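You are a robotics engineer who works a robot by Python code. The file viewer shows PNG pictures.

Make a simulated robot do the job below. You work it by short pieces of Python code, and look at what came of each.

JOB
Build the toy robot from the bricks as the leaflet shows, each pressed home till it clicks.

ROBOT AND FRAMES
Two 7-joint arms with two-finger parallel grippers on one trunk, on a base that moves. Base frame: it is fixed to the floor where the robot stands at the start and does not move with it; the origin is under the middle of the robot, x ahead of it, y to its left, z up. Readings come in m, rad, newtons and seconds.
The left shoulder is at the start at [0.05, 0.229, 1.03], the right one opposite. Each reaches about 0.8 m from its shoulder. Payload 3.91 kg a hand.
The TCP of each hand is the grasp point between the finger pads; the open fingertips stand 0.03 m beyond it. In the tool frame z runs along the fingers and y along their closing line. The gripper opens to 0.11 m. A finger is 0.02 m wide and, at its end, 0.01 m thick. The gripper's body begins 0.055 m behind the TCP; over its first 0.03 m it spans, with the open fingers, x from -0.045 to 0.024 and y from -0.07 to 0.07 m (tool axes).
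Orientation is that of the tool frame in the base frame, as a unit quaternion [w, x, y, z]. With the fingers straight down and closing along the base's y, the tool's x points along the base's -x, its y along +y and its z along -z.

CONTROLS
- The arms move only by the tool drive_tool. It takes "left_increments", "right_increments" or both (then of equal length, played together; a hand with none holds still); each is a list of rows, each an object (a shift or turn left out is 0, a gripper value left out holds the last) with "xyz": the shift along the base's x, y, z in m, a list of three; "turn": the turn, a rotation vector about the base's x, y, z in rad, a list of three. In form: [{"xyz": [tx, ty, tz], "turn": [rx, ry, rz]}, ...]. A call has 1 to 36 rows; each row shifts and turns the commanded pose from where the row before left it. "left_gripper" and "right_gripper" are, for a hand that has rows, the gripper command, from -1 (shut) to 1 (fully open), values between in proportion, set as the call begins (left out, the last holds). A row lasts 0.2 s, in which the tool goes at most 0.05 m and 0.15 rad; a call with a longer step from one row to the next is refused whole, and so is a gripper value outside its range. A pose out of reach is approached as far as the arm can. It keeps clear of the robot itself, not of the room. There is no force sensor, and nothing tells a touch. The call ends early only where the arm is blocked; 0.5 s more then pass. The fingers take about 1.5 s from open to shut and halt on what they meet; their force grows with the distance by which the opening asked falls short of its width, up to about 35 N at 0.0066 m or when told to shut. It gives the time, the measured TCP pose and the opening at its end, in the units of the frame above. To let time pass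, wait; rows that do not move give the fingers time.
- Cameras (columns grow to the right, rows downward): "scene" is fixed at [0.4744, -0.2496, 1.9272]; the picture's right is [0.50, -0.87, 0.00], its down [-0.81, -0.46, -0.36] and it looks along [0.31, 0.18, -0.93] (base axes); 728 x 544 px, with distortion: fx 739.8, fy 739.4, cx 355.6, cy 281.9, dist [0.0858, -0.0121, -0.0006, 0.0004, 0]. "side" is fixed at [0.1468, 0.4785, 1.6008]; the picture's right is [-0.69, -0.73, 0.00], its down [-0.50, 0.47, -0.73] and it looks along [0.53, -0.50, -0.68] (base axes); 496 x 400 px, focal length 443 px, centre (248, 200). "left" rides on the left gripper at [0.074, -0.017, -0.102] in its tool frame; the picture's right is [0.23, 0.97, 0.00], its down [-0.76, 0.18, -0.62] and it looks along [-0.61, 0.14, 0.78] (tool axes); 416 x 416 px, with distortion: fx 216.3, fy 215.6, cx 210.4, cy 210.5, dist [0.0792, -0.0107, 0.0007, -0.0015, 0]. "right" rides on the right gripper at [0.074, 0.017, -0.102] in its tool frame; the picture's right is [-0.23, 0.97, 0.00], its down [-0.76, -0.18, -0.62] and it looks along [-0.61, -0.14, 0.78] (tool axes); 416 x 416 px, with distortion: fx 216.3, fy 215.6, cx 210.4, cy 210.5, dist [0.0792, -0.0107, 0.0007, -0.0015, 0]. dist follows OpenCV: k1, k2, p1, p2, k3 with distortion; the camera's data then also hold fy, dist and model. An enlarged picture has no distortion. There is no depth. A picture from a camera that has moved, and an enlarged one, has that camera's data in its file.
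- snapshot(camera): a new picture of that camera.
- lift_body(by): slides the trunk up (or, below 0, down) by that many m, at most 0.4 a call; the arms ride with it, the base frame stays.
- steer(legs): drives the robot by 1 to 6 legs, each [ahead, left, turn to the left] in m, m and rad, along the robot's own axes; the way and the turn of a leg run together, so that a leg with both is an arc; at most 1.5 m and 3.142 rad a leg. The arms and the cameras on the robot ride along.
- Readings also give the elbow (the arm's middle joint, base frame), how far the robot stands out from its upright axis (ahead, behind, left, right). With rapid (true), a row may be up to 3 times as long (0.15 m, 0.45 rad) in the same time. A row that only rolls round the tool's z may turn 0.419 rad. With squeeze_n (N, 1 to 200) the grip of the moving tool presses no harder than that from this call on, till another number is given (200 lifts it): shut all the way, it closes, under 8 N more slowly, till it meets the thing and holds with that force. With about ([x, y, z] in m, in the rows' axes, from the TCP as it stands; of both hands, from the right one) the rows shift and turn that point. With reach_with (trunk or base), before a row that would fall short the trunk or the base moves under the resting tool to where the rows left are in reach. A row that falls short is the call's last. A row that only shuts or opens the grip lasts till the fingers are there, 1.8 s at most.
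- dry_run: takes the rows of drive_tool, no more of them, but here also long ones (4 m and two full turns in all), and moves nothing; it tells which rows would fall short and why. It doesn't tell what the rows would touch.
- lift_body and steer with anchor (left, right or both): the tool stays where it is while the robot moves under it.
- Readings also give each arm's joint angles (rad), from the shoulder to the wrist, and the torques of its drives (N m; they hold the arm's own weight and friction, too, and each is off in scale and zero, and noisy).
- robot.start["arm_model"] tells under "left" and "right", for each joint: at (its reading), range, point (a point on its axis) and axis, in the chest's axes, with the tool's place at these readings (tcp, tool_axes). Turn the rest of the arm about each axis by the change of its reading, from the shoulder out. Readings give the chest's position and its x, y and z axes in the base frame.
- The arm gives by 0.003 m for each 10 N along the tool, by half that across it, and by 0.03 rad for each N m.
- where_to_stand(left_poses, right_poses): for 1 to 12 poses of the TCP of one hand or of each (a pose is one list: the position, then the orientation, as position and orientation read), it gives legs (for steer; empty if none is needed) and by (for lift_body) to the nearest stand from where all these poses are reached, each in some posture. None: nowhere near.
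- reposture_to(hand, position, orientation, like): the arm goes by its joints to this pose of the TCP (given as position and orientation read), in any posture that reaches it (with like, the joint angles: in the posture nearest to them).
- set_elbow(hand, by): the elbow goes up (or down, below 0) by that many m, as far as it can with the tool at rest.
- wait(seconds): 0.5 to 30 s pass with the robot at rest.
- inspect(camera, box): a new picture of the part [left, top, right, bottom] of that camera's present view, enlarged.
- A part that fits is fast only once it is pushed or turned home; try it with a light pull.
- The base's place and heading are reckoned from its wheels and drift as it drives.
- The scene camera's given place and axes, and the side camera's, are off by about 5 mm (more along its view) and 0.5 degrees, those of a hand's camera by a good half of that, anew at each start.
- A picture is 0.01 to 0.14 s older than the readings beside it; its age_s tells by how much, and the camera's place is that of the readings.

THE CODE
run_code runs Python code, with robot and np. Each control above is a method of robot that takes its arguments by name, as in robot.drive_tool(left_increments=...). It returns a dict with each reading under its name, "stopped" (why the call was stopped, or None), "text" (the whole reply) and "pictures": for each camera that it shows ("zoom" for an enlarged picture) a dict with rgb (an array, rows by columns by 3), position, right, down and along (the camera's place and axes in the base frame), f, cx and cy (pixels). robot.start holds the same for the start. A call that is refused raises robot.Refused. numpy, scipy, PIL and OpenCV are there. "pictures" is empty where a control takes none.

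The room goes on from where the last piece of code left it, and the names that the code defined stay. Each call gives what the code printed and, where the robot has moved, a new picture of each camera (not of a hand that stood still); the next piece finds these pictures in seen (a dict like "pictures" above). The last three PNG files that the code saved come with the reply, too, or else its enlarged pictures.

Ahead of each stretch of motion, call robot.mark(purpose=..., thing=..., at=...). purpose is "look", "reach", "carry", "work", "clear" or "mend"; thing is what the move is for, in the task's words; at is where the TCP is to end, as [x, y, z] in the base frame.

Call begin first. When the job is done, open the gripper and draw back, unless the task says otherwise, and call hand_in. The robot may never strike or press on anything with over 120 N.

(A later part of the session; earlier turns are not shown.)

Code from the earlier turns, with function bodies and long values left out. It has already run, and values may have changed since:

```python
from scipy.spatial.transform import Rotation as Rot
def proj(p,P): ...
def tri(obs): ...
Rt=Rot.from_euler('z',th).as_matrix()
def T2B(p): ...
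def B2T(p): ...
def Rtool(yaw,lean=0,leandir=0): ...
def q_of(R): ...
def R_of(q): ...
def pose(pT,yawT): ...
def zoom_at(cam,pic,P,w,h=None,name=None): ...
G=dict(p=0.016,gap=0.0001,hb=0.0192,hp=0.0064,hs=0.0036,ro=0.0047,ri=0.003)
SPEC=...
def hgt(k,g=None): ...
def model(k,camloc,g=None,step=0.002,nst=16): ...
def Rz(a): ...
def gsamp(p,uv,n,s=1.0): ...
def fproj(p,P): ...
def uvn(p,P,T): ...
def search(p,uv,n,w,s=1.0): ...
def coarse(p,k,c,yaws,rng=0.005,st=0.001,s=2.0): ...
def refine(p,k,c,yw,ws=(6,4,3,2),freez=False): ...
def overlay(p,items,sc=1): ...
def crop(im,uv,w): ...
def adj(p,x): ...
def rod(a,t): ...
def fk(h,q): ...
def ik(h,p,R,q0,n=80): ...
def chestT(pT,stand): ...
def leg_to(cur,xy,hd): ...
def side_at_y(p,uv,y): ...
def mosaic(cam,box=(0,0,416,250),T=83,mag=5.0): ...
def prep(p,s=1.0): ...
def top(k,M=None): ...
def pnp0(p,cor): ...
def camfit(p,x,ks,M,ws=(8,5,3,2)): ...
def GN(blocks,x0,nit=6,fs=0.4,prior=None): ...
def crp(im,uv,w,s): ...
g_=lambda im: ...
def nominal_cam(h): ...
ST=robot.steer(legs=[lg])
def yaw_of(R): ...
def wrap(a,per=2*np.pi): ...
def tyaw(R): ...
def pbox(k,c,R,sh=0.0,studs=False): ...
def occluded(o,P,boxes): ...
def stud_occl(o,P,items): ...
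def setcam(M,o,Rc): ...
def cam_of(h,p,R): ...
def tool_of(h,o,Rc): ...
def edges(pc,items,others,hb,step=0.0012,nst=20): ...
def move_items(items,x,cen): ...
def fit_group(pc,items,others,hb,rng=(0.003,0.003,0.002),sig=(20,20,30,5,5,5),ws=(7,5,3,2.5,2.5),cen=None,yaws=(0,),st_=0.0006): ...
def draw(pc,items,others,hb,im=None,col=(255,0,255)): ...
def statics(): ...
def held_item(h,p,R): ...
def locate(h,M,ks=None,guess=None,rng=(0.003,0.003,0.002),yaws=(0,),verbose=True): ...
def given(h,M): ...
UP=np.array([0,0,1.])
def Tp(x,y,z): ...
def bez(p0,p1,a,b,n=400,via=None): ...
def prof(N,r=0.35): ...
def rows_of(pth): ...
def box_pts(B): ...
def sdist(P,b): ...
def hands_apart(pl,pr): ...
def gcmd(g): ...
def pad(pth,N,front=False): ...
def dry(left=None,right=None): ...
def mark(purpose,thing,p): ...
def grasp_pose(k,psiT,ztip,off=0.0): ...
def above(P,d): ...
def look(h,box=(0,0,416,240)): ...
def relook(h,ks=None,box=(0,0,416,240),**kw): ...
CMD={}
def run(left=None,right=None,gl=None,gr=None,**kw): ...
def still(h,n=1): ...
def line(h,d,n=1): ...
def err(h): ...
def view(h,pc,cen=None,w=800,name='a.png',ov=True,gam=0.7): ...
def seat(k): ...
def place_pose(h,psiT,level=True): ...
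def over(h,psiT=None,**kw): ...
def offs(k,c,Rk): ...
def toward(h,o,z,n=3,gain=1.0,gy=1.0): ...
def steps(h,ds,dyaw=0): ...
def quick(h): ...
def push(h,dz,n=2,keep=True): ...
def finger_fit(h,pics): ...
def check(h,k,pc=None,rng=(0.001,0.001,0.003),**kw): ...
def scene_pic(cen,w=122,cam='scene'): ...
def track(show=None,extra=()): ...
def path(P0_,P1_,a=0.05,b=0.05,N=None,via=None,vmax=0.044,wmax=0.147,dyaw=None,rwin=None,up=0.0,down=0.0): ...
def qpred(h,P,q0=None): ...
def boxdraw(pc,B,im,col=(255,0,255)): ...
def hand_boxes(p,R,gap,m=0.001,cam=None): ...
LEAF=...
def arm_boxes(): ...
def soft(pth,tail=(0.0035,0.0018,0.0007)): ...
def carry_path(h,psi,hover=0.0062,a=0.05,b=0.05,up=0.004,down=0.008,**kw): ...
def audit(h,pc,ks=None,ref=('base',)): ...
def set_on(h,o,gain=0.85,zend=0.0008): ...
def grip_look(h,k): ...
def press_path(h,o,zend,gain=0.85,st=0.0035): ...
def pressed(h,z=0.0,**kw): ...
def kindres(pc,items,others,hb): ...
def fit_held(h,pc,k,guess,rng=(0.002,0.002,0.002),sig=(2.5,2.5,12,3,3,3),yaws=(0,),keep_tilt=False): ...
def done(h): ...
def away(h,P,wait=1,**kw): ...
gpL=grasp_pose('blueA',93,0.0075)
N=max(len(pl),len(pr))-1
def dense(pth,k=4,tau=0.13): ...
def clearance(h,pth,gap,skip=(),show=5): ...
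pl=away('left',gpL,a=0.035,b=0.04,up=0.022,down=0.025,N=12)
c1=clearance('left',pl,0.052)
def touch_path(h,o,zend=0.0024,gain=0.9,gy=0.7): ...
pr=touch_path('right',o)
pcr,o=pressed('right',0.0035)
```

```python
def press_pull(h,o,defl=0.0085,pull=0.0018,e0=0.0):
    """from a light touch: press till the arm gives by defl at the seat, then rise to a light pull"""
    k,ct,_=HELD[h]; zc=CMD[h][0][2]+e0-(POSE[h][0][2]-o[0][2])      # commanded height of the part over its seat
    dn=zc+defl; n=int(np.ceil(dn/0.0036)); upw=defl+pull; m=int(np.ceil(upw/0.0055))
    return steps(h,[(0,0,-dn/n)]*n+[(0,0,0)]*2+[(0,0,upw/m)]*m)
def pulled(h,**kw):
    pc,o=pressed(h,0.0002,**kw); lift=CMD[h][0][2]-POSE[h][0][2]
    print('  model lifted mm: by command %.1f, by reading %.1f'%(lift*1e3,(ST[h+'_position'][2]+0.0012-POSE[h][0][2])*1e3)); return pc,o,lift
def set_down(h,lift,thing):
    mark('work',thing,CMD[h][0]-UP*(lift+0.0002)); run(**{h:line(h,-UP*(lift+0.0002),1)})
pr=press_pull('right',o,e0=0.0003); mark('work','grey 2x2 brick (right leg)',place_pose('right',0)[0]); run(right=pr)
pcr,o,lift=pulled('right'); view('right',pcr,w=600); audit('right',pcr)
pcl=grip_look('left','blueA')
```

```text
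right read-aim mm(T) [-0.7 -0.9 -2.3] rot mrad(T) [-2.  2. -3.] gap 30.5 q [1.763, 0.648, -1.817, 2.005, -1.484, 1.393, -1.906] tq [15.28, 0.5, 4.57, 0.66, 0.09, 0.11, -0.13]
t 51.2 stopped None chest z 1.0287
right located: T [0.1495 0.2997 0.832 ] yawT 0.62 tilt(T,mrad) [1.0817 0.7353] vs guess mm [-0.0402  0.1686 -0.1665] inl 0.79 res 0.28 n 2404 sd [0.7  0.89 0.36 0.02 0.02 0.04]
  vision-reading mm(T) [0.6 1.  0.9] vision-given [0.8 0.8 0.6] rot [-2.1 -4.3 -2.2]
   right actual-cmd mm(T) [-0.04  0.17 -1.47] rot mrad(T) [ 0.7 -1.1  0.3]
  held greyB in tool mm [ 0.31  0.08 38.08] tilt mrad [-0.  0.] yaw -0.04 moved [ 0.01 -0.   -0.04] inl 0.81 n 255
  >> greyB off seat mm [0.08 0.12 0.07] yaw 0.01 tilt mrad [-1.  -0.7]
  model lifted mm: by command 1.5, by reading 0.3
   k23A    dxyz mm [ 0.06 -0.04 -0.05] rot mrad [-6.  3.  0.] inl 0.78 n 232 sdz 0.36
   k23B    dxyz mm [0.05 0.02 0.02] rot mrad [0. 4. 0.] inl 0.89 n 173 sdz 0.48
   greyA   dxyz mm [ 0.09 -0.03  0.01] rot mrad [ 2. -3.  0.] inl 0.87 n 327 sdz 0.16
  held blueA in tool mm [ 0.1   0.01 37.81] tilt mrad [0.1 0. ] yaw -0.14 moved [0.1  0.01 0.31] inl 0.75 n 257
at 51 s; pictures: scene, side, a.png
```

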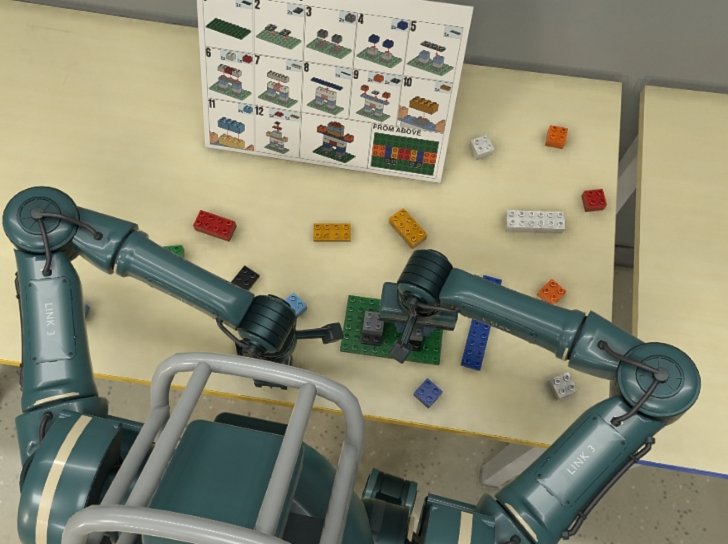

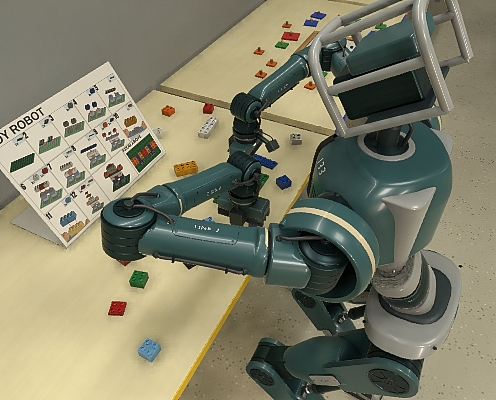

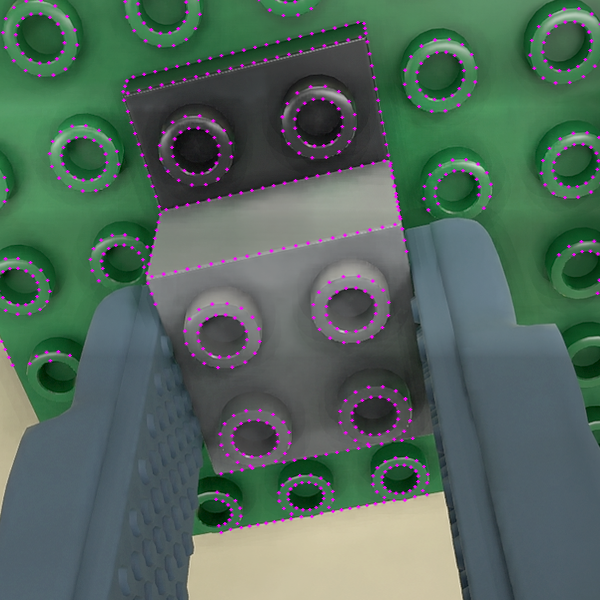

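```python
def true_lift(h,pc):
    ks=[k for k in statics() if k not in BUILT]; p,R=POSE[h]; hb=hand_boxes(p,R,GAP[h])
    r=fit_group(pc,[(k,*STATE[k]) for k in ks],[(k,*STATE[k]) for k in BUILT]+held_item(h,p,R),hb,rng=(0.0024,0.0024,0.0035),sig=(6,6,10,3,3,4),cen=STATE['base'][0])
    if r is None: print('  no loose part in view'); return None
    print('  model against the table: lifted %.2f mm'%(-r['x'][5]*1e3),'shift',(-r['x'][3:5]@Rt[:2,:2]*1e3).round(2),'rot',(-r['x'][:3]@Rt*1e3).round(1),'inl %.2f n %d sd %.2f'%(r['inl'],r['n'],r['sd'][5])); return -r['x'][5]
tl=true_lift('right',pcr)
```

```text
model against the table: lifted 0.53 mm shift [-0.68  0.08] rot [-2.1  4.6 -2.7] inl 0.85 n 886 sd 0.36
at 51 s; pictures: none, as the robot has not moved
```

```python
done('right')
gpR=grasp_pose('blueB',-34,0.0075)
p0=(CMD['right'][0]-UP*0.001,CMD['right'][1])
pr=[CMD['right']]+path(p0,gpR,a=0.03,b=0.035,up=0.022,down=0.025,N=11)
c1=clearance('right',pr,0.046); hands_apart(pad(still('left'),len(pr)-1),pr); qpred('right',gpR); dry(right=pr)
```

```text
right clear mm: blueB 6@10, greyB 7@3, k23B 9@1, greyA 10@1, base 12@1 | rows 12
hands apart mm 42
right q [ 1.79  0.86 -1.89  2.39 -1.58  1.37 -1.14] miss 0.0000
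every row is in reach
at 51 s; pictures: scene, side
```

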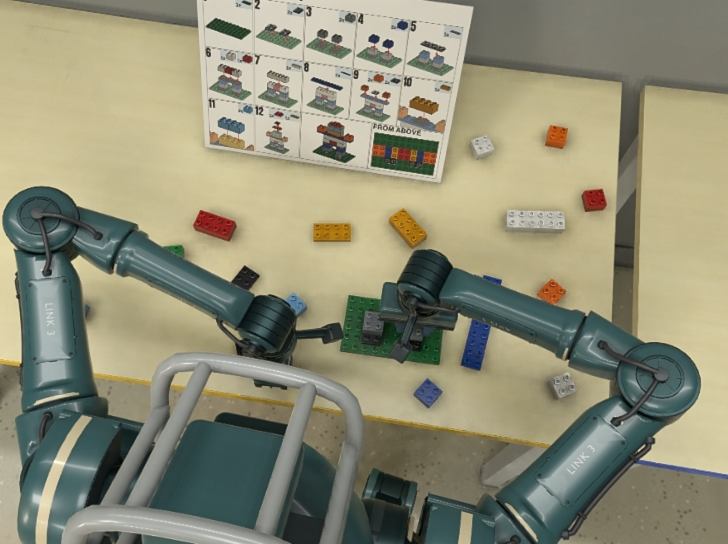

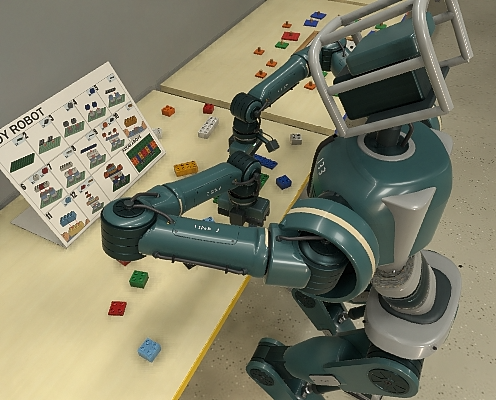

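```python
mark('reach','blue 2x2 brick (right leg)',pr[-1][0]); run(right=pr,gr=0.046)
r=track()
def pre_grip(h,k):
    """the part between the open fingers: where it will sit in the hand"""
    M=look(h,(115,100,310,235)); POSE[h]=CMD[h]; prep(M,1.0); prep(M,2.5); pc=setcam(M,*cam_of(h,*POSE[h]))
    fit_held(h,pc,k,STATE[k],rng=(0.0024,0.0024,0.002),sig=(4,4,12,3,3,3)); _,ct,Rk=HELD[h]
    a=wrap(np.arctan2(Rk[1,0],Rk[0,0]),np.pi/2); Rn=Rot.from_euler('z',-a).as_matrix()@Rk
    HELD[h]=(k,np.array([ct[0],0,ct[2]]),Rn); return pc
pcr=pre_grip('right','blueB'); view('right',pcr,w=500,ov=False);
pr=[CMD['right']]*3+carry_path('right',0,a=0.03,b=0.025,up=0.008,N=9)
c1=clearance('right',pr,0.0305); hands_apart(pad(still('left'),len(pr)-1),pr); print(max(np.linalg.norm(r['turn']) for r in rows_of(pr)))
```

```text
right read-aim mm(T) [-2.5 -1.2  0. ] rot mrad(T) [ 1. -3. -3.] gap 46.4 q [1.791, 0.869, -1.89, 2.398, -1.588, 1.365, -1.126] tq [10.63, -0.26, 3.28, 0.77, -0.02, -0.06, -0.15]
t 53.9 stopped None chest z 1.0278
model moved mm(T) [-0.74  0.16] deg -0.06 inl 0.76 n 2156 sd [0.95 0.04 0.04]
  held blueB in tool mm [-1.18  0.09 37.89] tilt mrad [-1.5  0.2] yaw -0.08 moved [-1.18  0.09  0.39] inl 0.72 n 300
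right clear mm: greyB 2@16, base 21@6, k23B 22@16, greyA 25@16, k23A 37@16 | rows 14
hands apart mm 41
0.121343
at 54 s; pictures: scene, right, side, a.png
```

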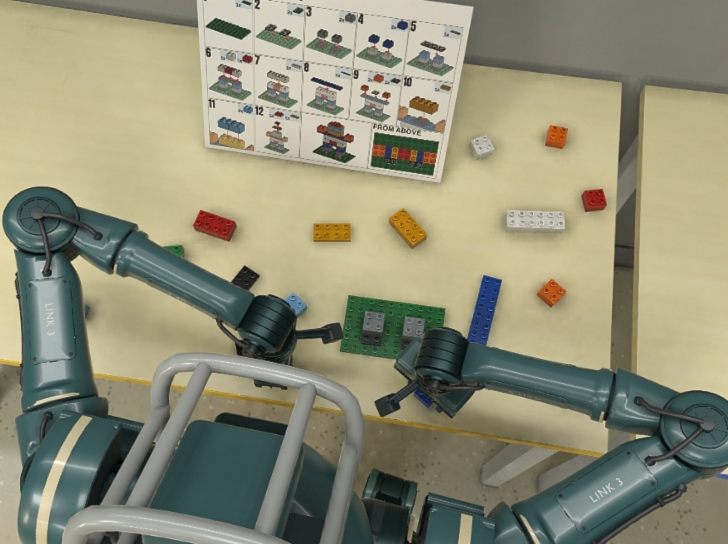

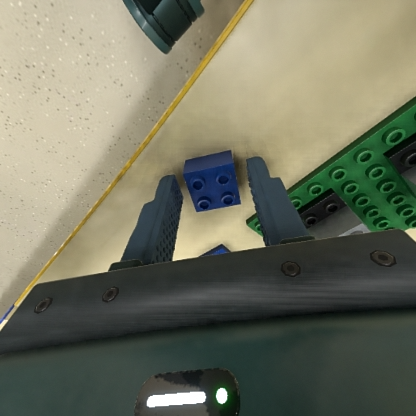

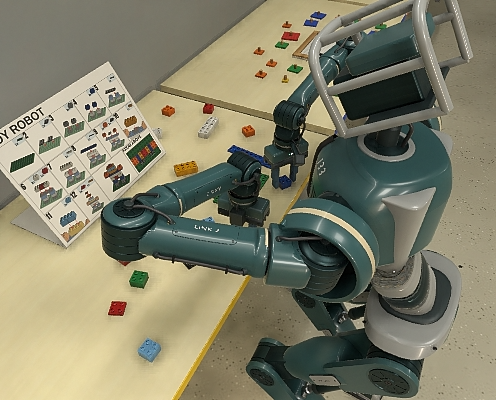

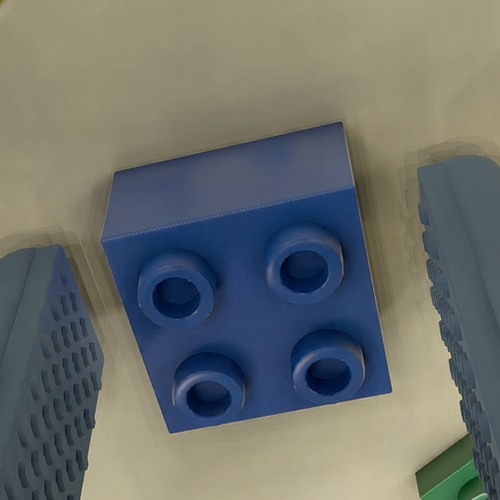

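```python
mark('carry','blue 2x2 brick (right leg)',pr[-1][0]); run(right=pr,gr=0)
pcr,o=over('right'); view('right',pcr,w=600);
```

```text
right read-aim mm(T) [-0.  -1.4 -2.1] rot mrad(T) [ 2. -2.  1.] gap 30.2 q [1.81, 0.654, -1.796, 2.012, -1.436, 1.419, -1.911] tq [14.49, -0.33, 4.73, 0.08, 0.02, 0.06, -0.11]
t 57.4 stopped None chest z 1.0307
right located: T [0.1477 0.3    0.8564] yawT 0.72 tilt(T,mrad) [2.9272 0.5252] vs guess mm [ 0.511   0.1137 -0.6481] inl 0.82 res 0.24 n 2480 sd [0.85 1.16 0.38 0.02 0.02 0.05]
  vision-reading mm(T) [0.5 1.5 1.4] vision-given [0.3 1.7 0.4] rot [-2.   0.6  0.1]
   right actual-cmd mm(T) [ 0.51  0.11 -0.65] rot mrad(T) [ 0.5 -2.9  2.2]
  held blueB in tool mm [-0.36  0.08 37.47] tilt mrad [-0.4 -0. ] yaw 0.19 moved [ 0.82  0.08 -0.42] inl 0.74 n 255
  >> blueB off seat mm [-0.2   0.21  5.97] yaw -0.07 tilt mrad [-2.5 -0.5]
at 57 s; pictures: scene, right, side, a.png
```

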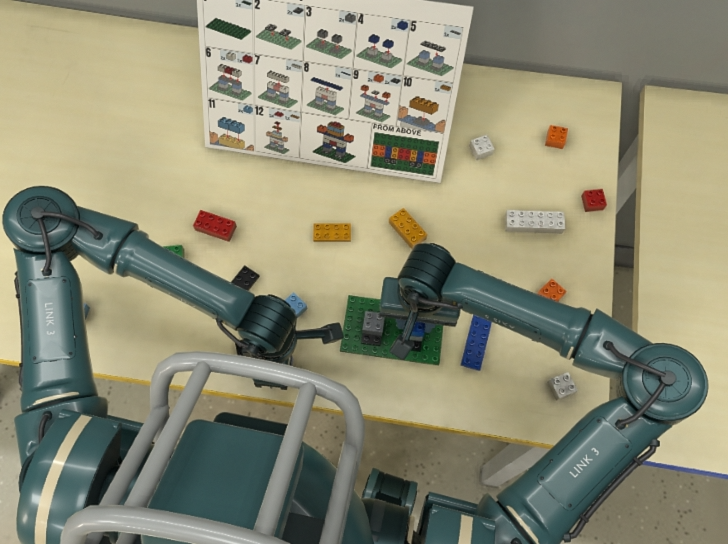

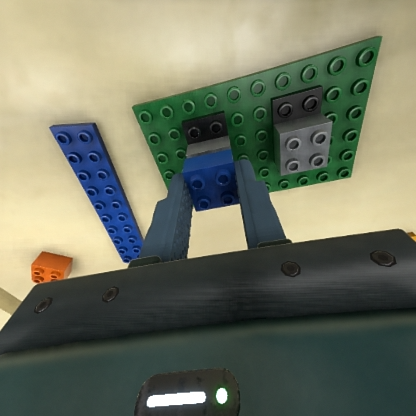

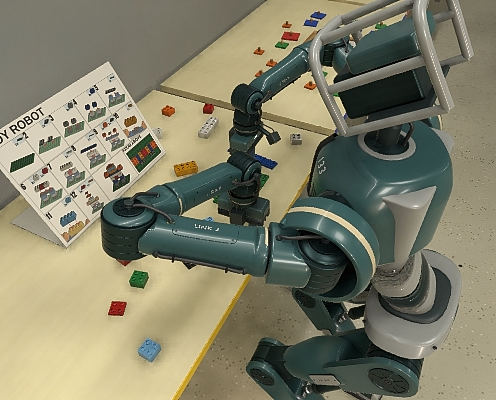

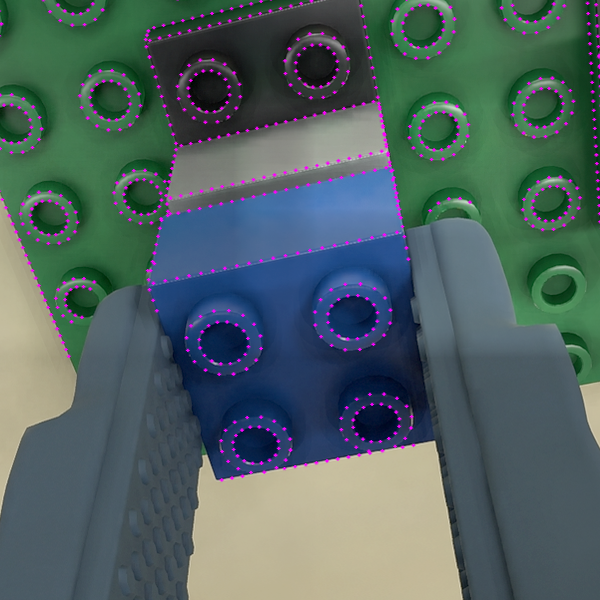

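```python
def in_mouth(o): return np.abs(o[0][:2]@Rt[:2,:2]).max()<0.00042 and o[0][2]<0.0039
def fit_home(h,o,thing,defl=0.0085,pull=0.003,touch=True,w=600):
    k=HELD[h][0]; at=CMD[h][0]-UP*o[0][2]; mark('work',thing,at)
    if touch:
        run(**{h:touch_path(h,o)}); pc,o=pressed(h,0.0035)
        if not in_mouth(o): print('NOT IN THE MOUTH'); view(h,pc,w=w); return pc,o,None
    run(**{h:press_pull(h,o,defl,pull)})
    pc,o,lift=pulled(h); tl=true_lift(h,pc); view(h,pc,w=w); return pc,o,(tl if tl is not None else lift-0.0006)
pcr,o,lift=fit_home('right',o,'blue 2x2 brick (right leg)')
```

```text
right read-aim mm(T) [-1.4 -1.1 -0.4] rot mrad(T) [ 2. -2. -0.] gap 30.2 q [1.805, 0.653, -1.799, 2.012, -1.442, 1.415, -1.909] tq [12.86, -0.53, 3.82, -0.32, -0.04, -0.14, -0.1]
t 58.2 stopped None chest z 1.0307
right located: T [0.1481 0.2999 0.8539] yawT 0.81 tilt(T,mrad) [3.752  0.6484] vs guess mm [ 0.6449  0.2551 -0.1045] inl 0.82 res 0.26 n 2472 sd [0.82 1.16 0.37 0.02 0.02 0.05]
  vision-reading mm(T) [2.  1.4 0.8] vision-given [-0.7  1.4  0.1] rot [-1.9 -0.  -4.7]
   right actual-cmd mm(T) [0.64 0.26 0.35] rot mrad(T) [ 0.6 -3.8  3. ]
  held blueB in tool mm [-0.35  0.08 37.46] tilt mrad [-0.4  0. ] yaw 0.22 moved [ 0.01 -0.   -0.01] inl 0.73 n 255
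  >> blueB off seat mm [0.14 0.16 3.41] yaw -0.00 tilt mrad [-3.3 -0.6]
right read-aim mm(T) [-1.4 -1.1 -0.9] rot mrad(T) [-0. -2. -0.] gap 30.2 q [1.799, 0.653, -1.796, 2.012, -1.445, 1.419, -1.909] tq [14.87, 0.74, 4.73, -0.55, 0.11, 0.08, -0.16]
t 60.3 stopped None chest z 1.0304
right located: T [0.148  0.3    0.8505] yawT 0.80 tilt(T,mrad) [4.7712 0.0083] vs guess mm [ 0.5853  0.2733 -0.1257] inl 0.82 res 0.23 n 2457 sd [0.79 1.11 0.37 0.02 0.02 0.05]
  vision-reading mm(T) [ 2.   1.3 -2.1] vision-given [-0.7  1.4 -2.7] rot [-2.2 -1.8 -4.1]
   right actual-cmd mm(T) [ 0.59  0.27 -2.92] rot mrad(T) [ 0.  -4.8  2.8]
  held blueB in tool mm [-0.43  0.06 37.56] tilt mrad [-0.4  0.1] yaw 0.24 moved [-0.08 -0.02  0.1 ] inl 0.73 n 255
  >> blueB off seat mm [ 0.2   0.14 -0.03] yaw -0.04 tilt mrad [-4.4  0.1]
  model lifted mm: by command 2.9, by reading 3.3
  model against the table: lifted 2.35 mm shift [-0.41  0.1 ] rot [-3.1  1.9 -1.8] inl 0.86 n 870 sd 0.60
at 60 s; pictures: scene, right, side, a.png
```

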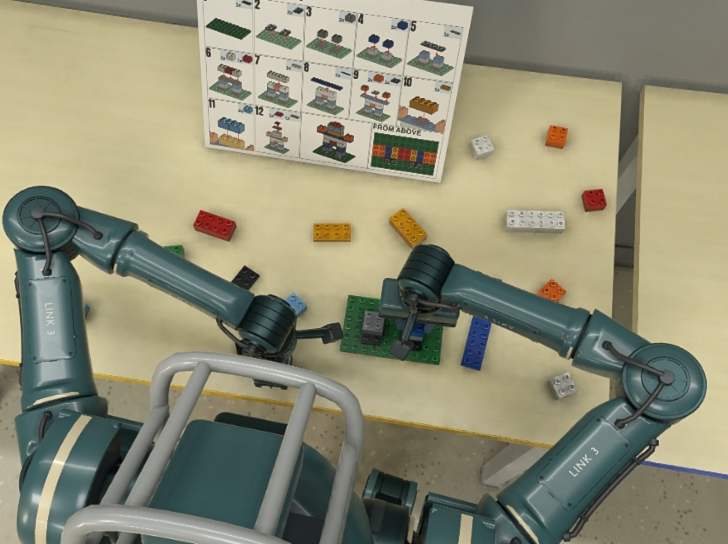

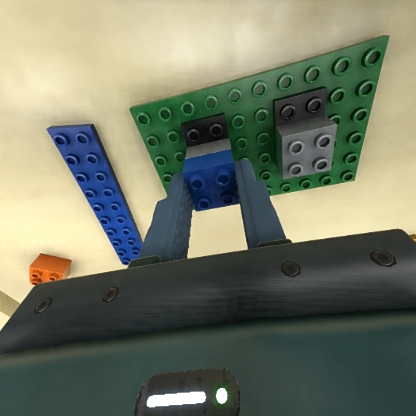

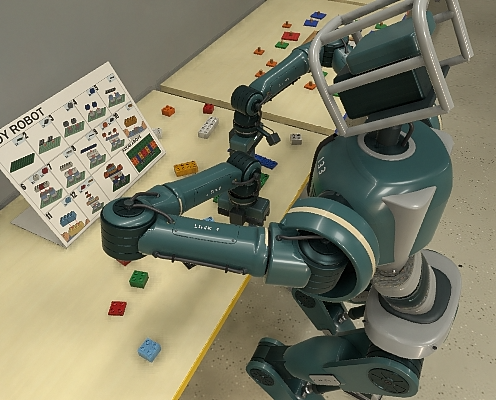

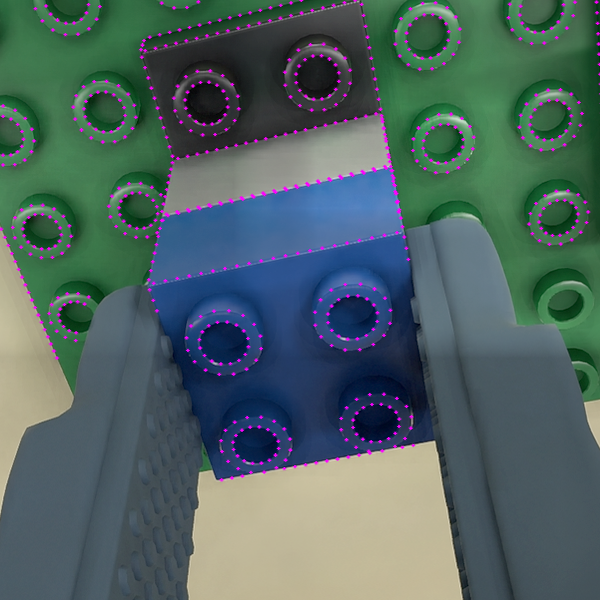

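```python
set_down('right',0.0027,'blue 2x2 brick (right leg)'); done('right'); r=track()
gpR=grasp_pose('whiteB',-60,0.0075)
pr=away('right',gpR,a=0.035,b=0.05,up=0.022,down=0.025,N=15)
pl=[CMD['left']]*6+carry_path('left',90,a=0.035,b=0.025,up=0.01,N=9)
N=max(len(pl),len(pr))-1
c1=clearance('left',pl,GAP['left']); c2=clearance('right',pr,0.048); ha=hands_apart(pad(pl,N),pad(pr,N)); qpred('right',gpR)
print(max(np.linalg.norm(r['xyz']) for r in rows_of(pr)),max(np.linalg.norm(r['turn']) for r in rows_of(pr)))
assert c2['blueB']>0.006 and c2['whiteB']>0.006 and ha>0.025 and c1['greyA']>0.001
mark('carry','blue 2x2 brick (left leg)',pl[-1][0]); run(pl,pr,gr=0.048)
r=track()
pcl,o=over('left'); view('left',pcl,w=700); audit('left',pcl)
```

```text
right read-aim mm(T) [-1.3 -1.6 -0.2] rot mrad(T) [-0. -2. -0.] gap 30.2 q [1.796, 0.654, -1.798, 2.014, -1.45, 1.415, -1.908] tq [14.33, -0.35, 4.49, -0.45, 0.04, 0.0, -0.13]
t 60.9 stopped None chest z 1.0306
model moved mm(T) [-0.55 -0.11] deg -0.13 inl 0.81 n 1783 sd [0.85 0.05 0.05]
left clear mm: greyA 2@19, k23A 22@19, k22 25@0, base 28@19, blueB 33@19 | rows 17
right clear mm: whiteB 7@14, blueB 7@4, greyB 9@0, greyA 15@0, k23B 24@0 | rows 16
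hands apart mm 42
right q [ 1.85  1.41 -1.95  2.09 -1.58  1.46 -1.51] miss 0.0000
0.030298266221023273 0.132142
left read-aim mm(T) [ 1.6 -0.8 -1.2] rot mrad(T) [ 3.  2. -6.] gap 30.4 q [1.733, 0.105, -1.693, 1.653, -1.415, 1.459, 0.045] tq [11.97, 0.59, 5.59, -0.8, -0.16, -0.09, -0.02]
right read-aim mm(T) [-0.9 -1.3 -1.5] rot mrad(T) [3. 0. 4.] gap 48.1 q [1.78, 1.417, -1.874, 2.093, -1.588, 1.471, -1.517] tq [7.68, -2.31, 4.51, 0.67, -0.02, -0.05, -0.16]
t 65.0 stopped None chest z 1.0299
model moved mm(T) [-0.06  0.1 ] deg 0.02 inl 0.77 n 2168 sd [0.78 0.04 0.04]
left located: T [0.1486 0.3641 0.8573] yawT 90.15 tilt(T,mrad) [-2.7419  4.3627] vs guess mm [1.2915 0.2597 0.3027] inl 0.70 res 0.26 n 1821 sd [0.86 0.83 0.54 0.02 0.02 0.08]
  vision-reading mm(T) [-0.3  1.   1.5] vision-given [ 0.8  1.6 -0. ] rot [-3.1 -0.9 -1.9]
   left actual-cmd mm(T) [1.29 0.26 0.3 ] rot mrad(T) [ 4.4  2.7 -3.1]
  held blueA in tool mm [ 0.04  0.02 37.77] tilt mrad [-1. -0.] yaw -0.11 moved [-0.07  0.02  0.01] inl 0.77 n 255
  >> blueA off seat mm [1.25 0.39 6.51] yaw -0.24 tilt mrad [ 2.7 -3.6]
   k23A    dxyz mm [ 0.06  0.03 -0.09] rot mrad [-6.  1.  0.] inl 0.81 n 152 sdz 0.42
   k23B    dxyz mm [ 0.08 -0.02  0.31] rot mrad [ 1.  4. -0.] inl 0.67 n 98 sdz 0.43
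   greyA   dxyz mm [-0.   -0.01  0.04] rot mrad [ 3. -2.  0.] inl 0.78 n 74 sdz 0.49
   blueB   dxyz mm [0.05 0.05 0.03] rot mrad [0. 3. 0.] inl 0.66 n 264 sdz 0.23
at 65 s; pictures: scene, right, left, side, a.png
```

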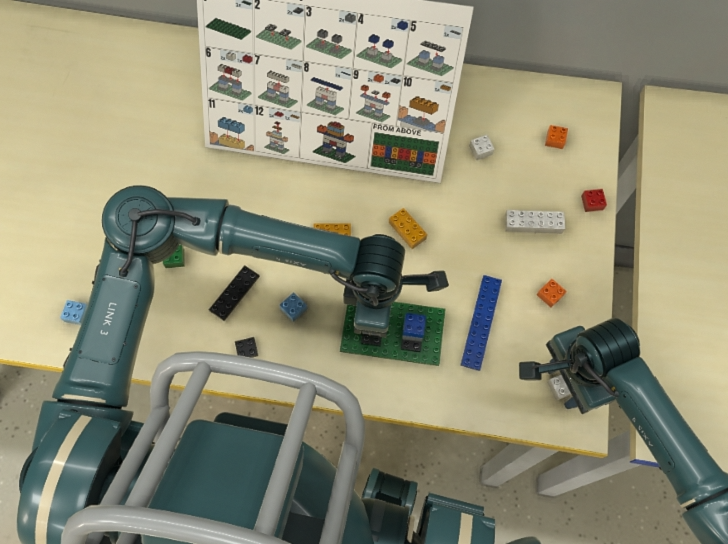

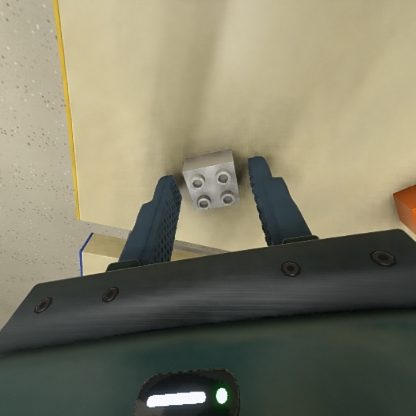

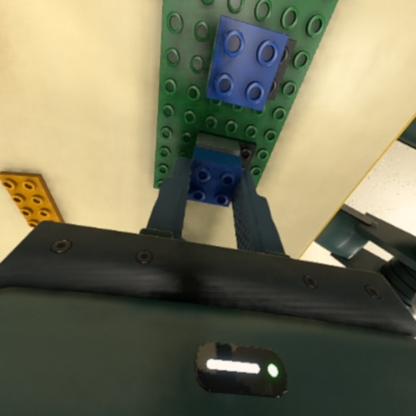

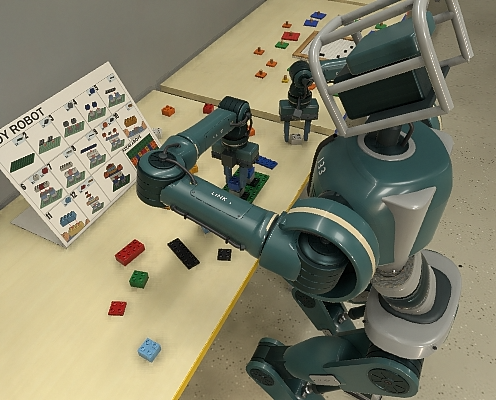

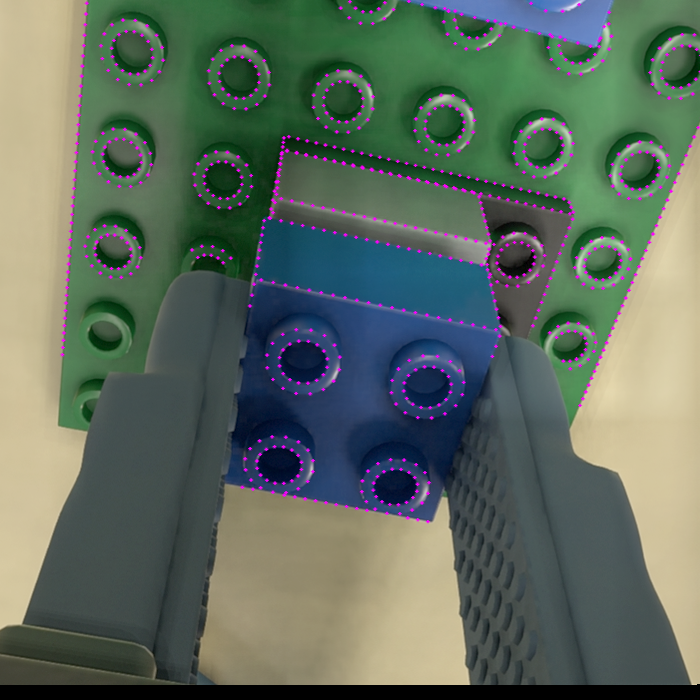

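```python
pcr=pre_grip('right','whiteB')
pl=touch_path('left',o,zend=0.003,gain=0.5)
mark('work','blue 2x2 brick (left leg)',place_pose('left',90)[0]); run(pl,still('right'),gr=0)
pcl,o=pressed('left',0.0038); view('left',pcl,w=500); print(in_mouth(o))
```

```text
held whiteB in tool mm [-0.06  0.17 37.77] tilt mrad [ 0.1 -0.6] yaw 0.19 moved [-0.06  0.17  0.27] inl 0.69 n 300
left read-aim mm(T) [ 0.7  0.2 -0.8] rot mrad(T) [ 4.  1. -4.] gap 30.4 q [1.728, 0.105, -1.696, 1.656, -1.421, 1.454, 0.051] tq [11.7, -0.4, 4.58, -0.88, -0.04, -0.13, 0.01]
right read-aim mm(T) [-0.9 -1.4 -1.6] rot mrad(T) [3. 0. 4.] gap 30.4 q [1.778, 1.417, -1.873, 2.093, -1.588, 1.47, -1.517] tq [7.97, -1.39, 4.23, 1.2, 0.04, 0.04, -0.14]
t 65.9 stopped None chest z 1.0299
left located: T [0.1473 0.3636 0.8544] yawT 90.34 tilt(T,mrad) [-2.5294  3.2584] vs guess mm [ 0.6182 -0.1205 -0.223 ] inl 0.69 res 0.29 n 1805 sd [0.85 0.82 0.52 0.02 0.02 0.08]
  vision-reading mm(T) [-0.  -0.3  1.7] vision-given [0.4 0.4 0.6] rot [-0.8 -0.  -3.9]
   left actual-cmd mm(T) [ 0.62 -0.12  0.86] rot mrad(T) [ 3.5  2.5 -3. ]
  held blueA in tool mm [ 0.05  0.02 37.57] tilt mrad [-1.4 -0.1] yaw -0.12 moved [-0.01 -0.   -0.08] inl 0.80 n 255
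  >> blueA off seat mm [-0.04 -0.22  3.72] yaw -0.08 tilt mrad [ 2.5 -2.4]
True
at 66 s; pictures: scene, right, left, side, a.png
```

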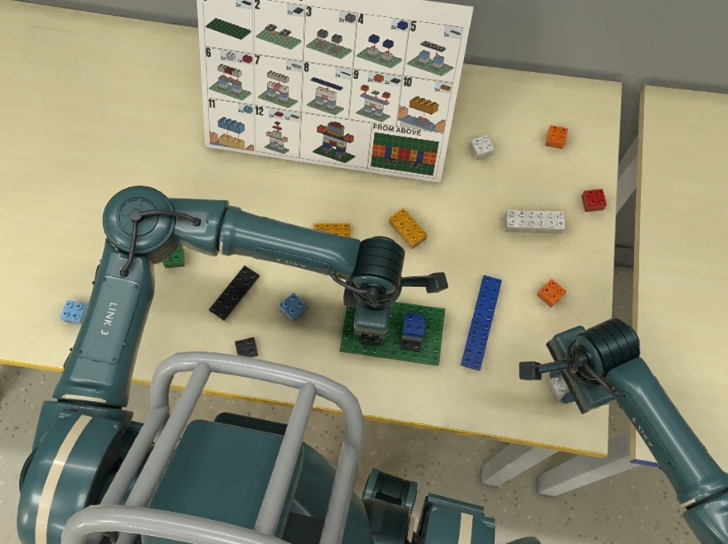

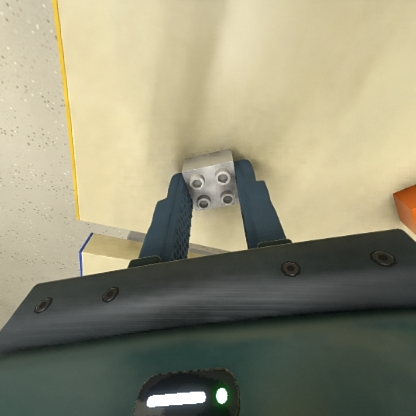

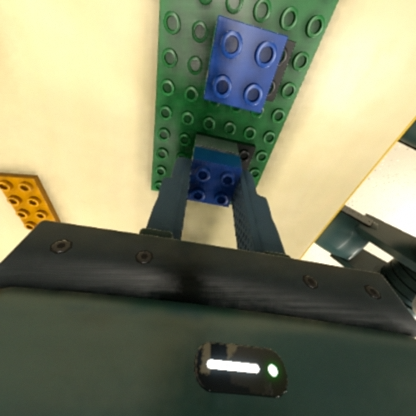

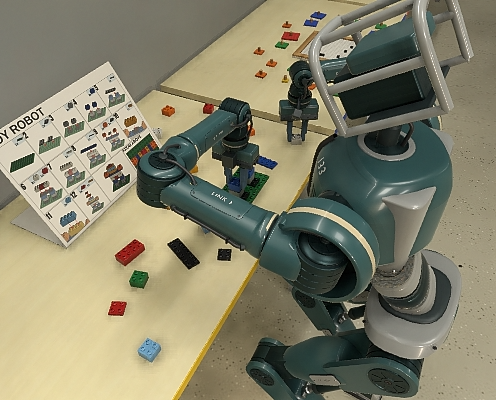

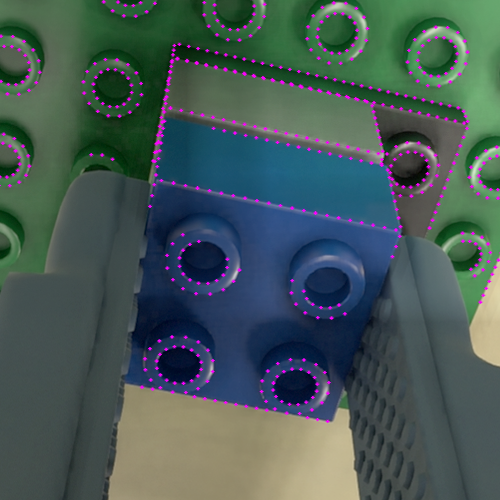

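```python
pcl,o,lift=fit_home('left',o,'blue 2x2 brick (left leg)',touch=False,pull=0.0026)
```

```text
left read-aim mm(T) [-0.9 -0.9 -3.2] rot mrad(T) [ 8.  3. -9.] gap 30.4 q [1.726, 0.103, -1.698, 1.656, -1.424, 1.454, 0.051] tq [12.81, 0.82, 5.93, -1.21, 0.02, 0.02, -0.1]
t 68.0 stopped None chest z 1.0297
left located: T [0.1472 0.3629 0.8516] yawT 90.39 tilt(T,mrad) [2.2578 4.7376] vs guess mm [ 0.5779 -0.7637  0.8457] inl 0.67 res 0.32 n 1762 sd [0.86 0.81 0.54 0.02 0.02 0.08]
  vision-reading mm(T) [1.5 0.1 1.6] vision-given [ 0.6  0.5 -0.6] rot [ 4.1 -0.9 -4.5]
   left actual-cmd mm(T) [ 0.58 -0.76 -1.62] rot mrad(T) [ 5.5 -2.4 -3.3]
  held blueA in tool mm [-0.08  0.03 37.25] tilt mrad [-2.2 -0.6] yaw -0.14 moved [-0.19 -0.    0.04] inl 0.93 n 61
  >> blueA off seat mm [ 0.09 -0.64  1.19] yaw -0.13 tilt mrad [-2.1 -4. ]
  model lifted mm: by command 1.6, by reading -0.4
  model against the table: lifted 0.20 mm shift [0.44 0.6 ] rot [-0.4  1.  -2.5] inl 0.88 n 205 sd 1.38
at 68 s; pictures: scene, side, a.png
```

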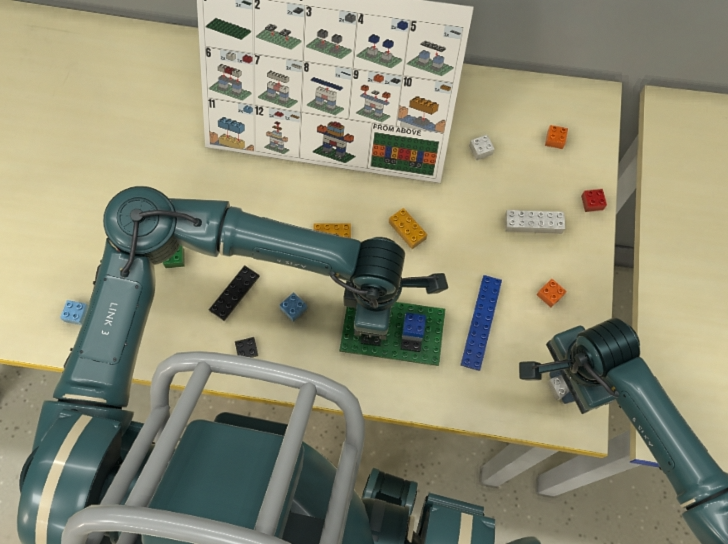

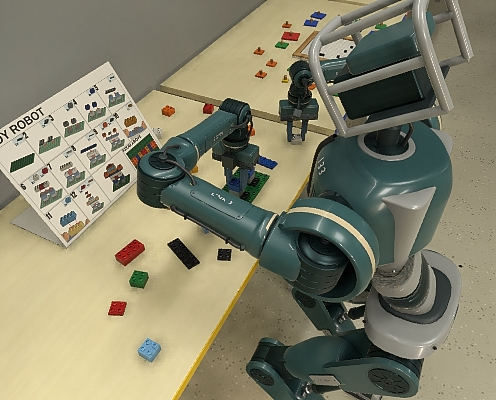

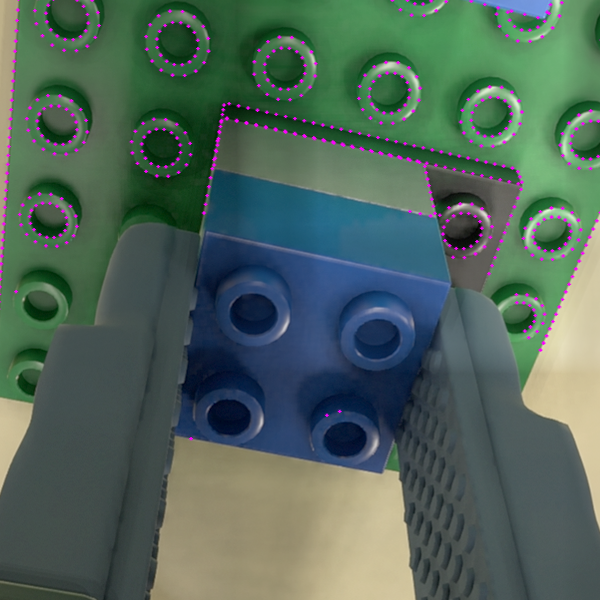

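```python
def ortho(R):
    U,_,Vt=np.linalg.svd(R); return U@Vt
for h in CMD: print(h,np.linalg.svd(CMD[h][1])[1],np.linalg.svd(HELD[h][2])[1])
print([np.abs(np.linalg.svd(STATE[k][1])[1]-1).max() for k in BUILT])
def tidy():
    for h in CMD:
        CMD[h]=(CMD[h][0],ortho(CMD[h][1])); POSE[h]=(POSE[h][0],ortho(POSE[h][1]))
        if HELD[h]: HELD[h]=(HELD[h][0],HELD[h][1],ortho(HELD[h][2]))
_run2=run
def run(left=None,right=None,gl=None,gr=None,**kw):
    tidy(); r=_run2(left,right,gl,gr,**kw); tidy(); return r
tidy(); HELD['left']=('blueA',np.array([0.05,0.02,37.8])*1e-3,HELD['left'][2])
pcl,o,lift=pulled('left'); tl=true_lift('left',pcl); view('left',pcl,w=600); audit('left',pcl)
```

```text
left [0.9976 0.9952 0.9933] [0.993  0.9861 0.9805]
right [1. 1. 1.] [1. 1. 1.]
[np.float64(6.661338147750939e-16), np.float64(6.661338147750939e-16), np.float64(6.661338147750939e-16), np.float64(6.661338147750939e-16), np.float64(6.661338147750939e-16), np.float64(6.661338147750939e-16)]
left located: T [0.1471 0.3637 0.8508] yawT 90.33 tilt(T,mrad) [1.8478 5.9901] vs guess mm [ 0.3894  0.0196 -0.2462] inl 0.70 res 0.30 n 1795 sd [0.83 0.8  0.52 0.02 0.02 0.07]
  vision-reading mm(T) [1.3 0.9 0.8] vision-given [ 0.4  1.3 -1.4] rot [ 3.5 -1.4 -5.1]
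   left actual-cmd mm(T) [ 0.39  0.02 -2.48] rot mrad(T) [ 6.  -1.8 -2.7]
  held blueA in tool mm [ 0.02  0.01 37.86] tilt mrad [-0.5  0. ] yaw -0.02 moved [-0.03 -0.01  0.06] inl 0.79 n 257
  >> blueA off seat mm [-0.09  0.03 -0.1 ] yaw -0.13 tilt mrad [-1.9 -5.5]
  model lifted mm: by command 2.5, by reading 0.4
  model against the table: lifted 0.47 mm shift [0.14 0.31] rot [-0.6  1.4 -2.6] inl 0.89 n 225 sd 1.34
   k23A    dxyz mm [ 0.07  0.02 -0.03] rot mrad [-6.  0.  0.] inl 0.81 n 150 sdz 0.41
   k23B    dxyz mm [ 0.09 -0.03  0.38] rot mrad [1. 4. 0.] inl 0.63 n 98 sdz 0.42
   greyA   dxyz mm [ 0.02 -0.02 -0.  ] rot mrad [-4.  4.  0.] inl 0.72 n 75 sdz 0.51
   blueB   dxyz mm [0.06 0.05 0.09] rot mrad [-1.  3.  0.] inl 0.61 n 264 sdz 0.21
at 68 s; pictures: a.png
```

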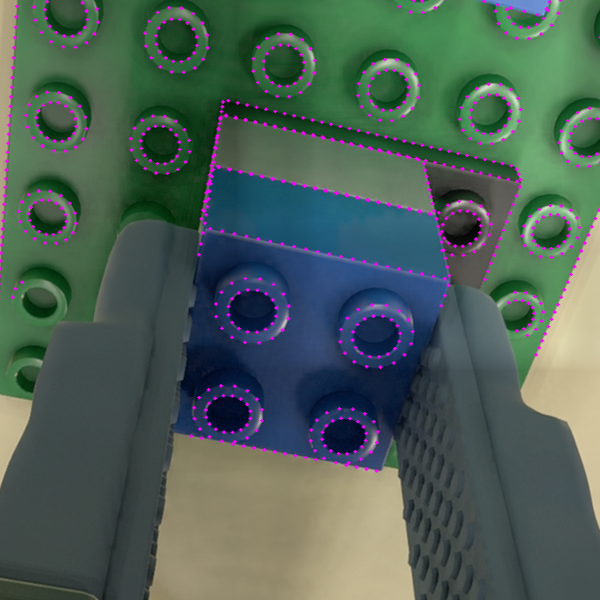

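```python
def fk_now(h):
    pp,RR,_,_=fk(h,ST[h+'_joint angles']); Rc=np.array(ST['chest axes']).T; return np.array(ST['chest position'])+Rc@pp
print('fk z over model',(fk_now('left')[2]+0.0010-POSE['left'][0][2])*1e3)
set_down('left',0.0021,'blue 2x2 brick (left leg)'); done('left'); r=track()
gpL=grasp_pose('k26',154,0.0018)
pl=[CMD['left']]+soft(path(CMD['left'],gpL,a=0.035,b=0.05,up=0.022,down=0.018,N=15),(0.003,0.001))
c1=clearance('left',pl,0.05); qpred('left',gpL)
print(max(np.linalg.norm(r['xyz']) for r in rows_of(pl)),max(np.linalg.norm(r['turn']) for r in rows_of(pl)))
assert c1['blueA']>0.006 and c1['k26']>0.006
mark('reach','black 2x6 plate (hips)',pl[-1][0]); run(pl,gl=0.05)
r=track()
pcl=pre_grip('left','k26'); view('left',pcl,w=800);
```

```text
fk z over model 1.64478043308236
left read-aim mm(T) [-0.7 -1.9 -1.1] rot mrad(T) [ 6.  2. -7.] gap 30.4 q [1.723, 0.103, -1.7, 1.658, -1.428, 1.45, 0.054] tq [12.85, -0.16, 5.58, -1.34, -0.1, -0.02, -0.01]
t 68.5 stopped None chest z 1.0299
model moved mm(T) [-0.62  0.22] deg -0.15 inl 0.77 n 2113 sd [0.79 0.04 0.04]
left clear mm: k26 9@14, blueA 9@4, greyA 10@0, k23A 23@0, lbB 29@12 | rows 17
left q [ 1.75  0.85 -1.88  2.07 -1.55  1.37  0.84] miss 0.0000
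0.028941138972058442 0.135688
left read-aim mm(T) [ 0.6  0.1 -1.5] rot mrad(T) [ 1. -3. -4.] gap 50.7 q [1.742, 0.846, -1.868, 2.075, -1.555, 1.37, 0.843] tq [10.41, -1.01, 5.05, -0.71, -0.16, -0.09, -0.06]
t 72.7 stopped None chest z 1.0302
model moved mm(T) [-0.25 -0.13] deg -0.04 inl 0.77 n 3698 sd [0.62 0.03 0.03]
  held k26 in tool mm [ 0.91  0.09 31.99] tilt mrad [2.1 0.3] yaw -0.25 moved [0.91 0.09 0.19] inl 0.75 n 686
at 73 s; pictures: scene, left, side, a.png
```

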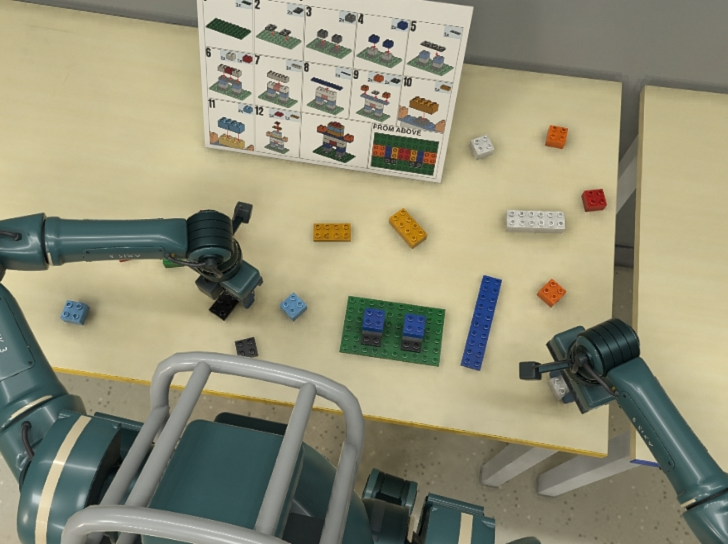

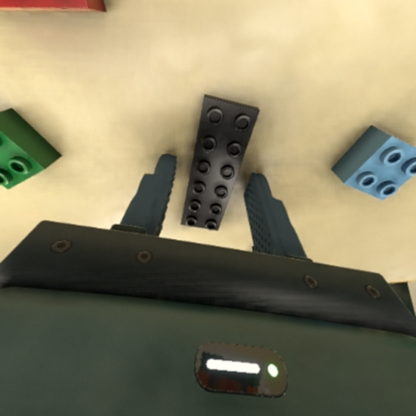

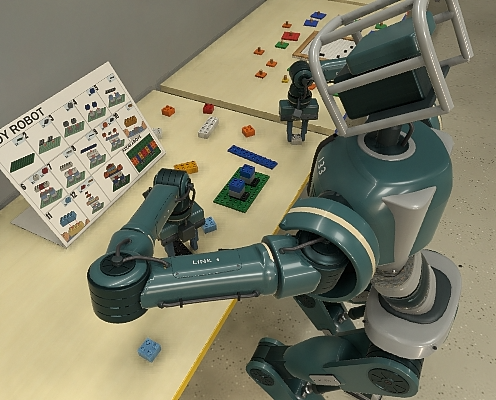

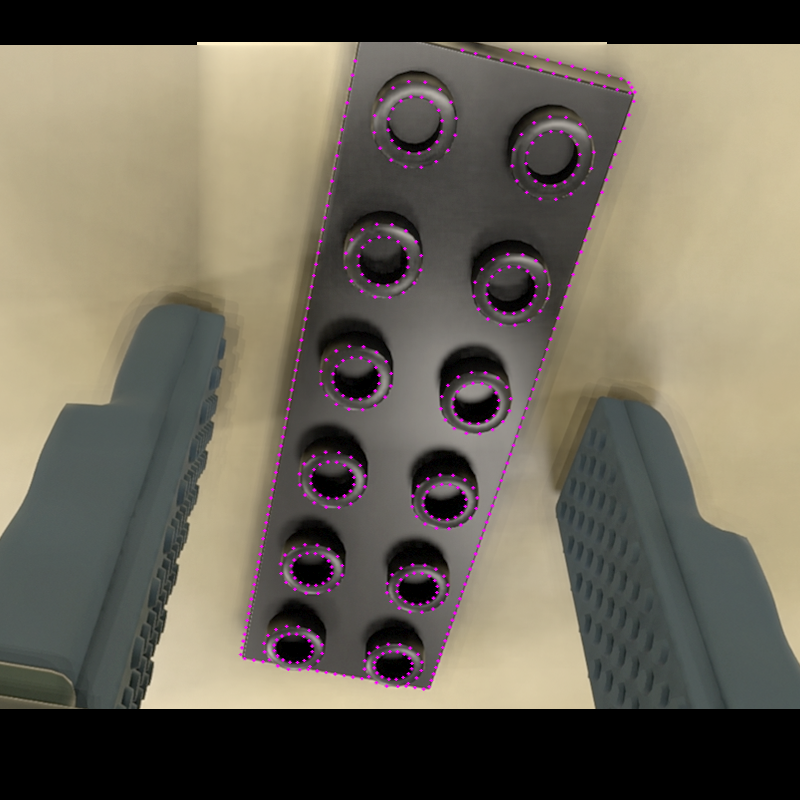

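```python
pl=[CMD['left']]*3+carry_path('left',90,hover=0.0068,a=0.06,b=0.04,up=0.008,down=0.008)
c1=clearance('left',pl,0.0305); ha=hands_apart(pl,pad(still('right'),len(pl)-1))
assert min(c1.values())>0.002
mark('carry','black 2x6 plate (hips)',pl[-1][0]); run(pl,gl=0)
def over(h,psiT=None,**kw):
    pc=relook(h,ks=BUILT,**kw); err(h); p,R=POSE[h]; k=HELD[h][0]; long_=SPEC[k][1]>=4
    c,Rk=fit_held(h,pc,k,held_item(h,p,R)[0][1:],rng=(0.0012,0.0012,0.0012),sig=(8,8,12,3,3,3) if long_ else (2.5,2.5,12,3,3,3),keep_tilt=long_,yaws=(-.006,0,.006) if long_ else (0,))
    return pc,offs(k,c,Rk)
pcl,o=over('left'); view('left',pcl,w=1000); audit('left',pcl)
```

```text
left clear mm: blueB 3@19, blueA 3@19, greyB 22@19, greyA 22@19, lbB 28@7 | rows 17
hands apart mm 96
left read-aim mm(T) [ 0.6 -1.1 -2.2] rot mrad(T) [ 3. -1. -8.] gap 30.8 q [1.749, 0.007, -1.67, 1.545, -1.389, 1.48, 0.035] tq [12.51, 0.25, 5.2, -1.31, -0.12, -0.09, -0.09]
t 76.7 stopped None chest z 1.03
left located: T [0.1469 0.3327 0.8701] yawT 89.95 tilt(T,mrad) [-0.4092  2.7432] vs guess mm [ 0.2979 -0.2277 -0.8949] inl 0.72 res 0.29 n 1610 sd [1.19 1.39 0.57 0.02 0.02 0.09]
  vision-reading mm(T) [-0.3  0.9  1.3] vision-given [ 1.   1.1 -0.5] rot [-1.3 -2.3 -0.7]
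   left actual-cmd mm(T) [ 0.3  -0.23 -0.89] rot mrad(T) [ 2.7  0.4 -6. ]
  held k26 in tool mm [ 0.87 -0.08 31.96] tilt mrad [2.6 3. ] yaw -0.09 moved [-0.04 -0.08 -0.04] inl 0.72 n 640
  >> k26 off seat mm [ 0.36 -0.1   5.94] yaw -0.25 tilt mrad [-2.6 -5.3]
   k23B    dxyz mm [ 0.08 -0.01  0.07] rot mrad [-6.  5.  0.] inl 0.84 n 165 sdz 0.46
   greyB   dxyz mm [-0.01  0.02 -0.02] rot mrad [-4. -5. -0.] inl 0.83 n 94 sdz 1.00
   blueB   dxyz mm [0.06 0.02 0.29] rot mrad [3. 6. 0.] inl 0.85 n 95 sdz 0.77
at 77 s; pictures: scene, left, side, a.png
```

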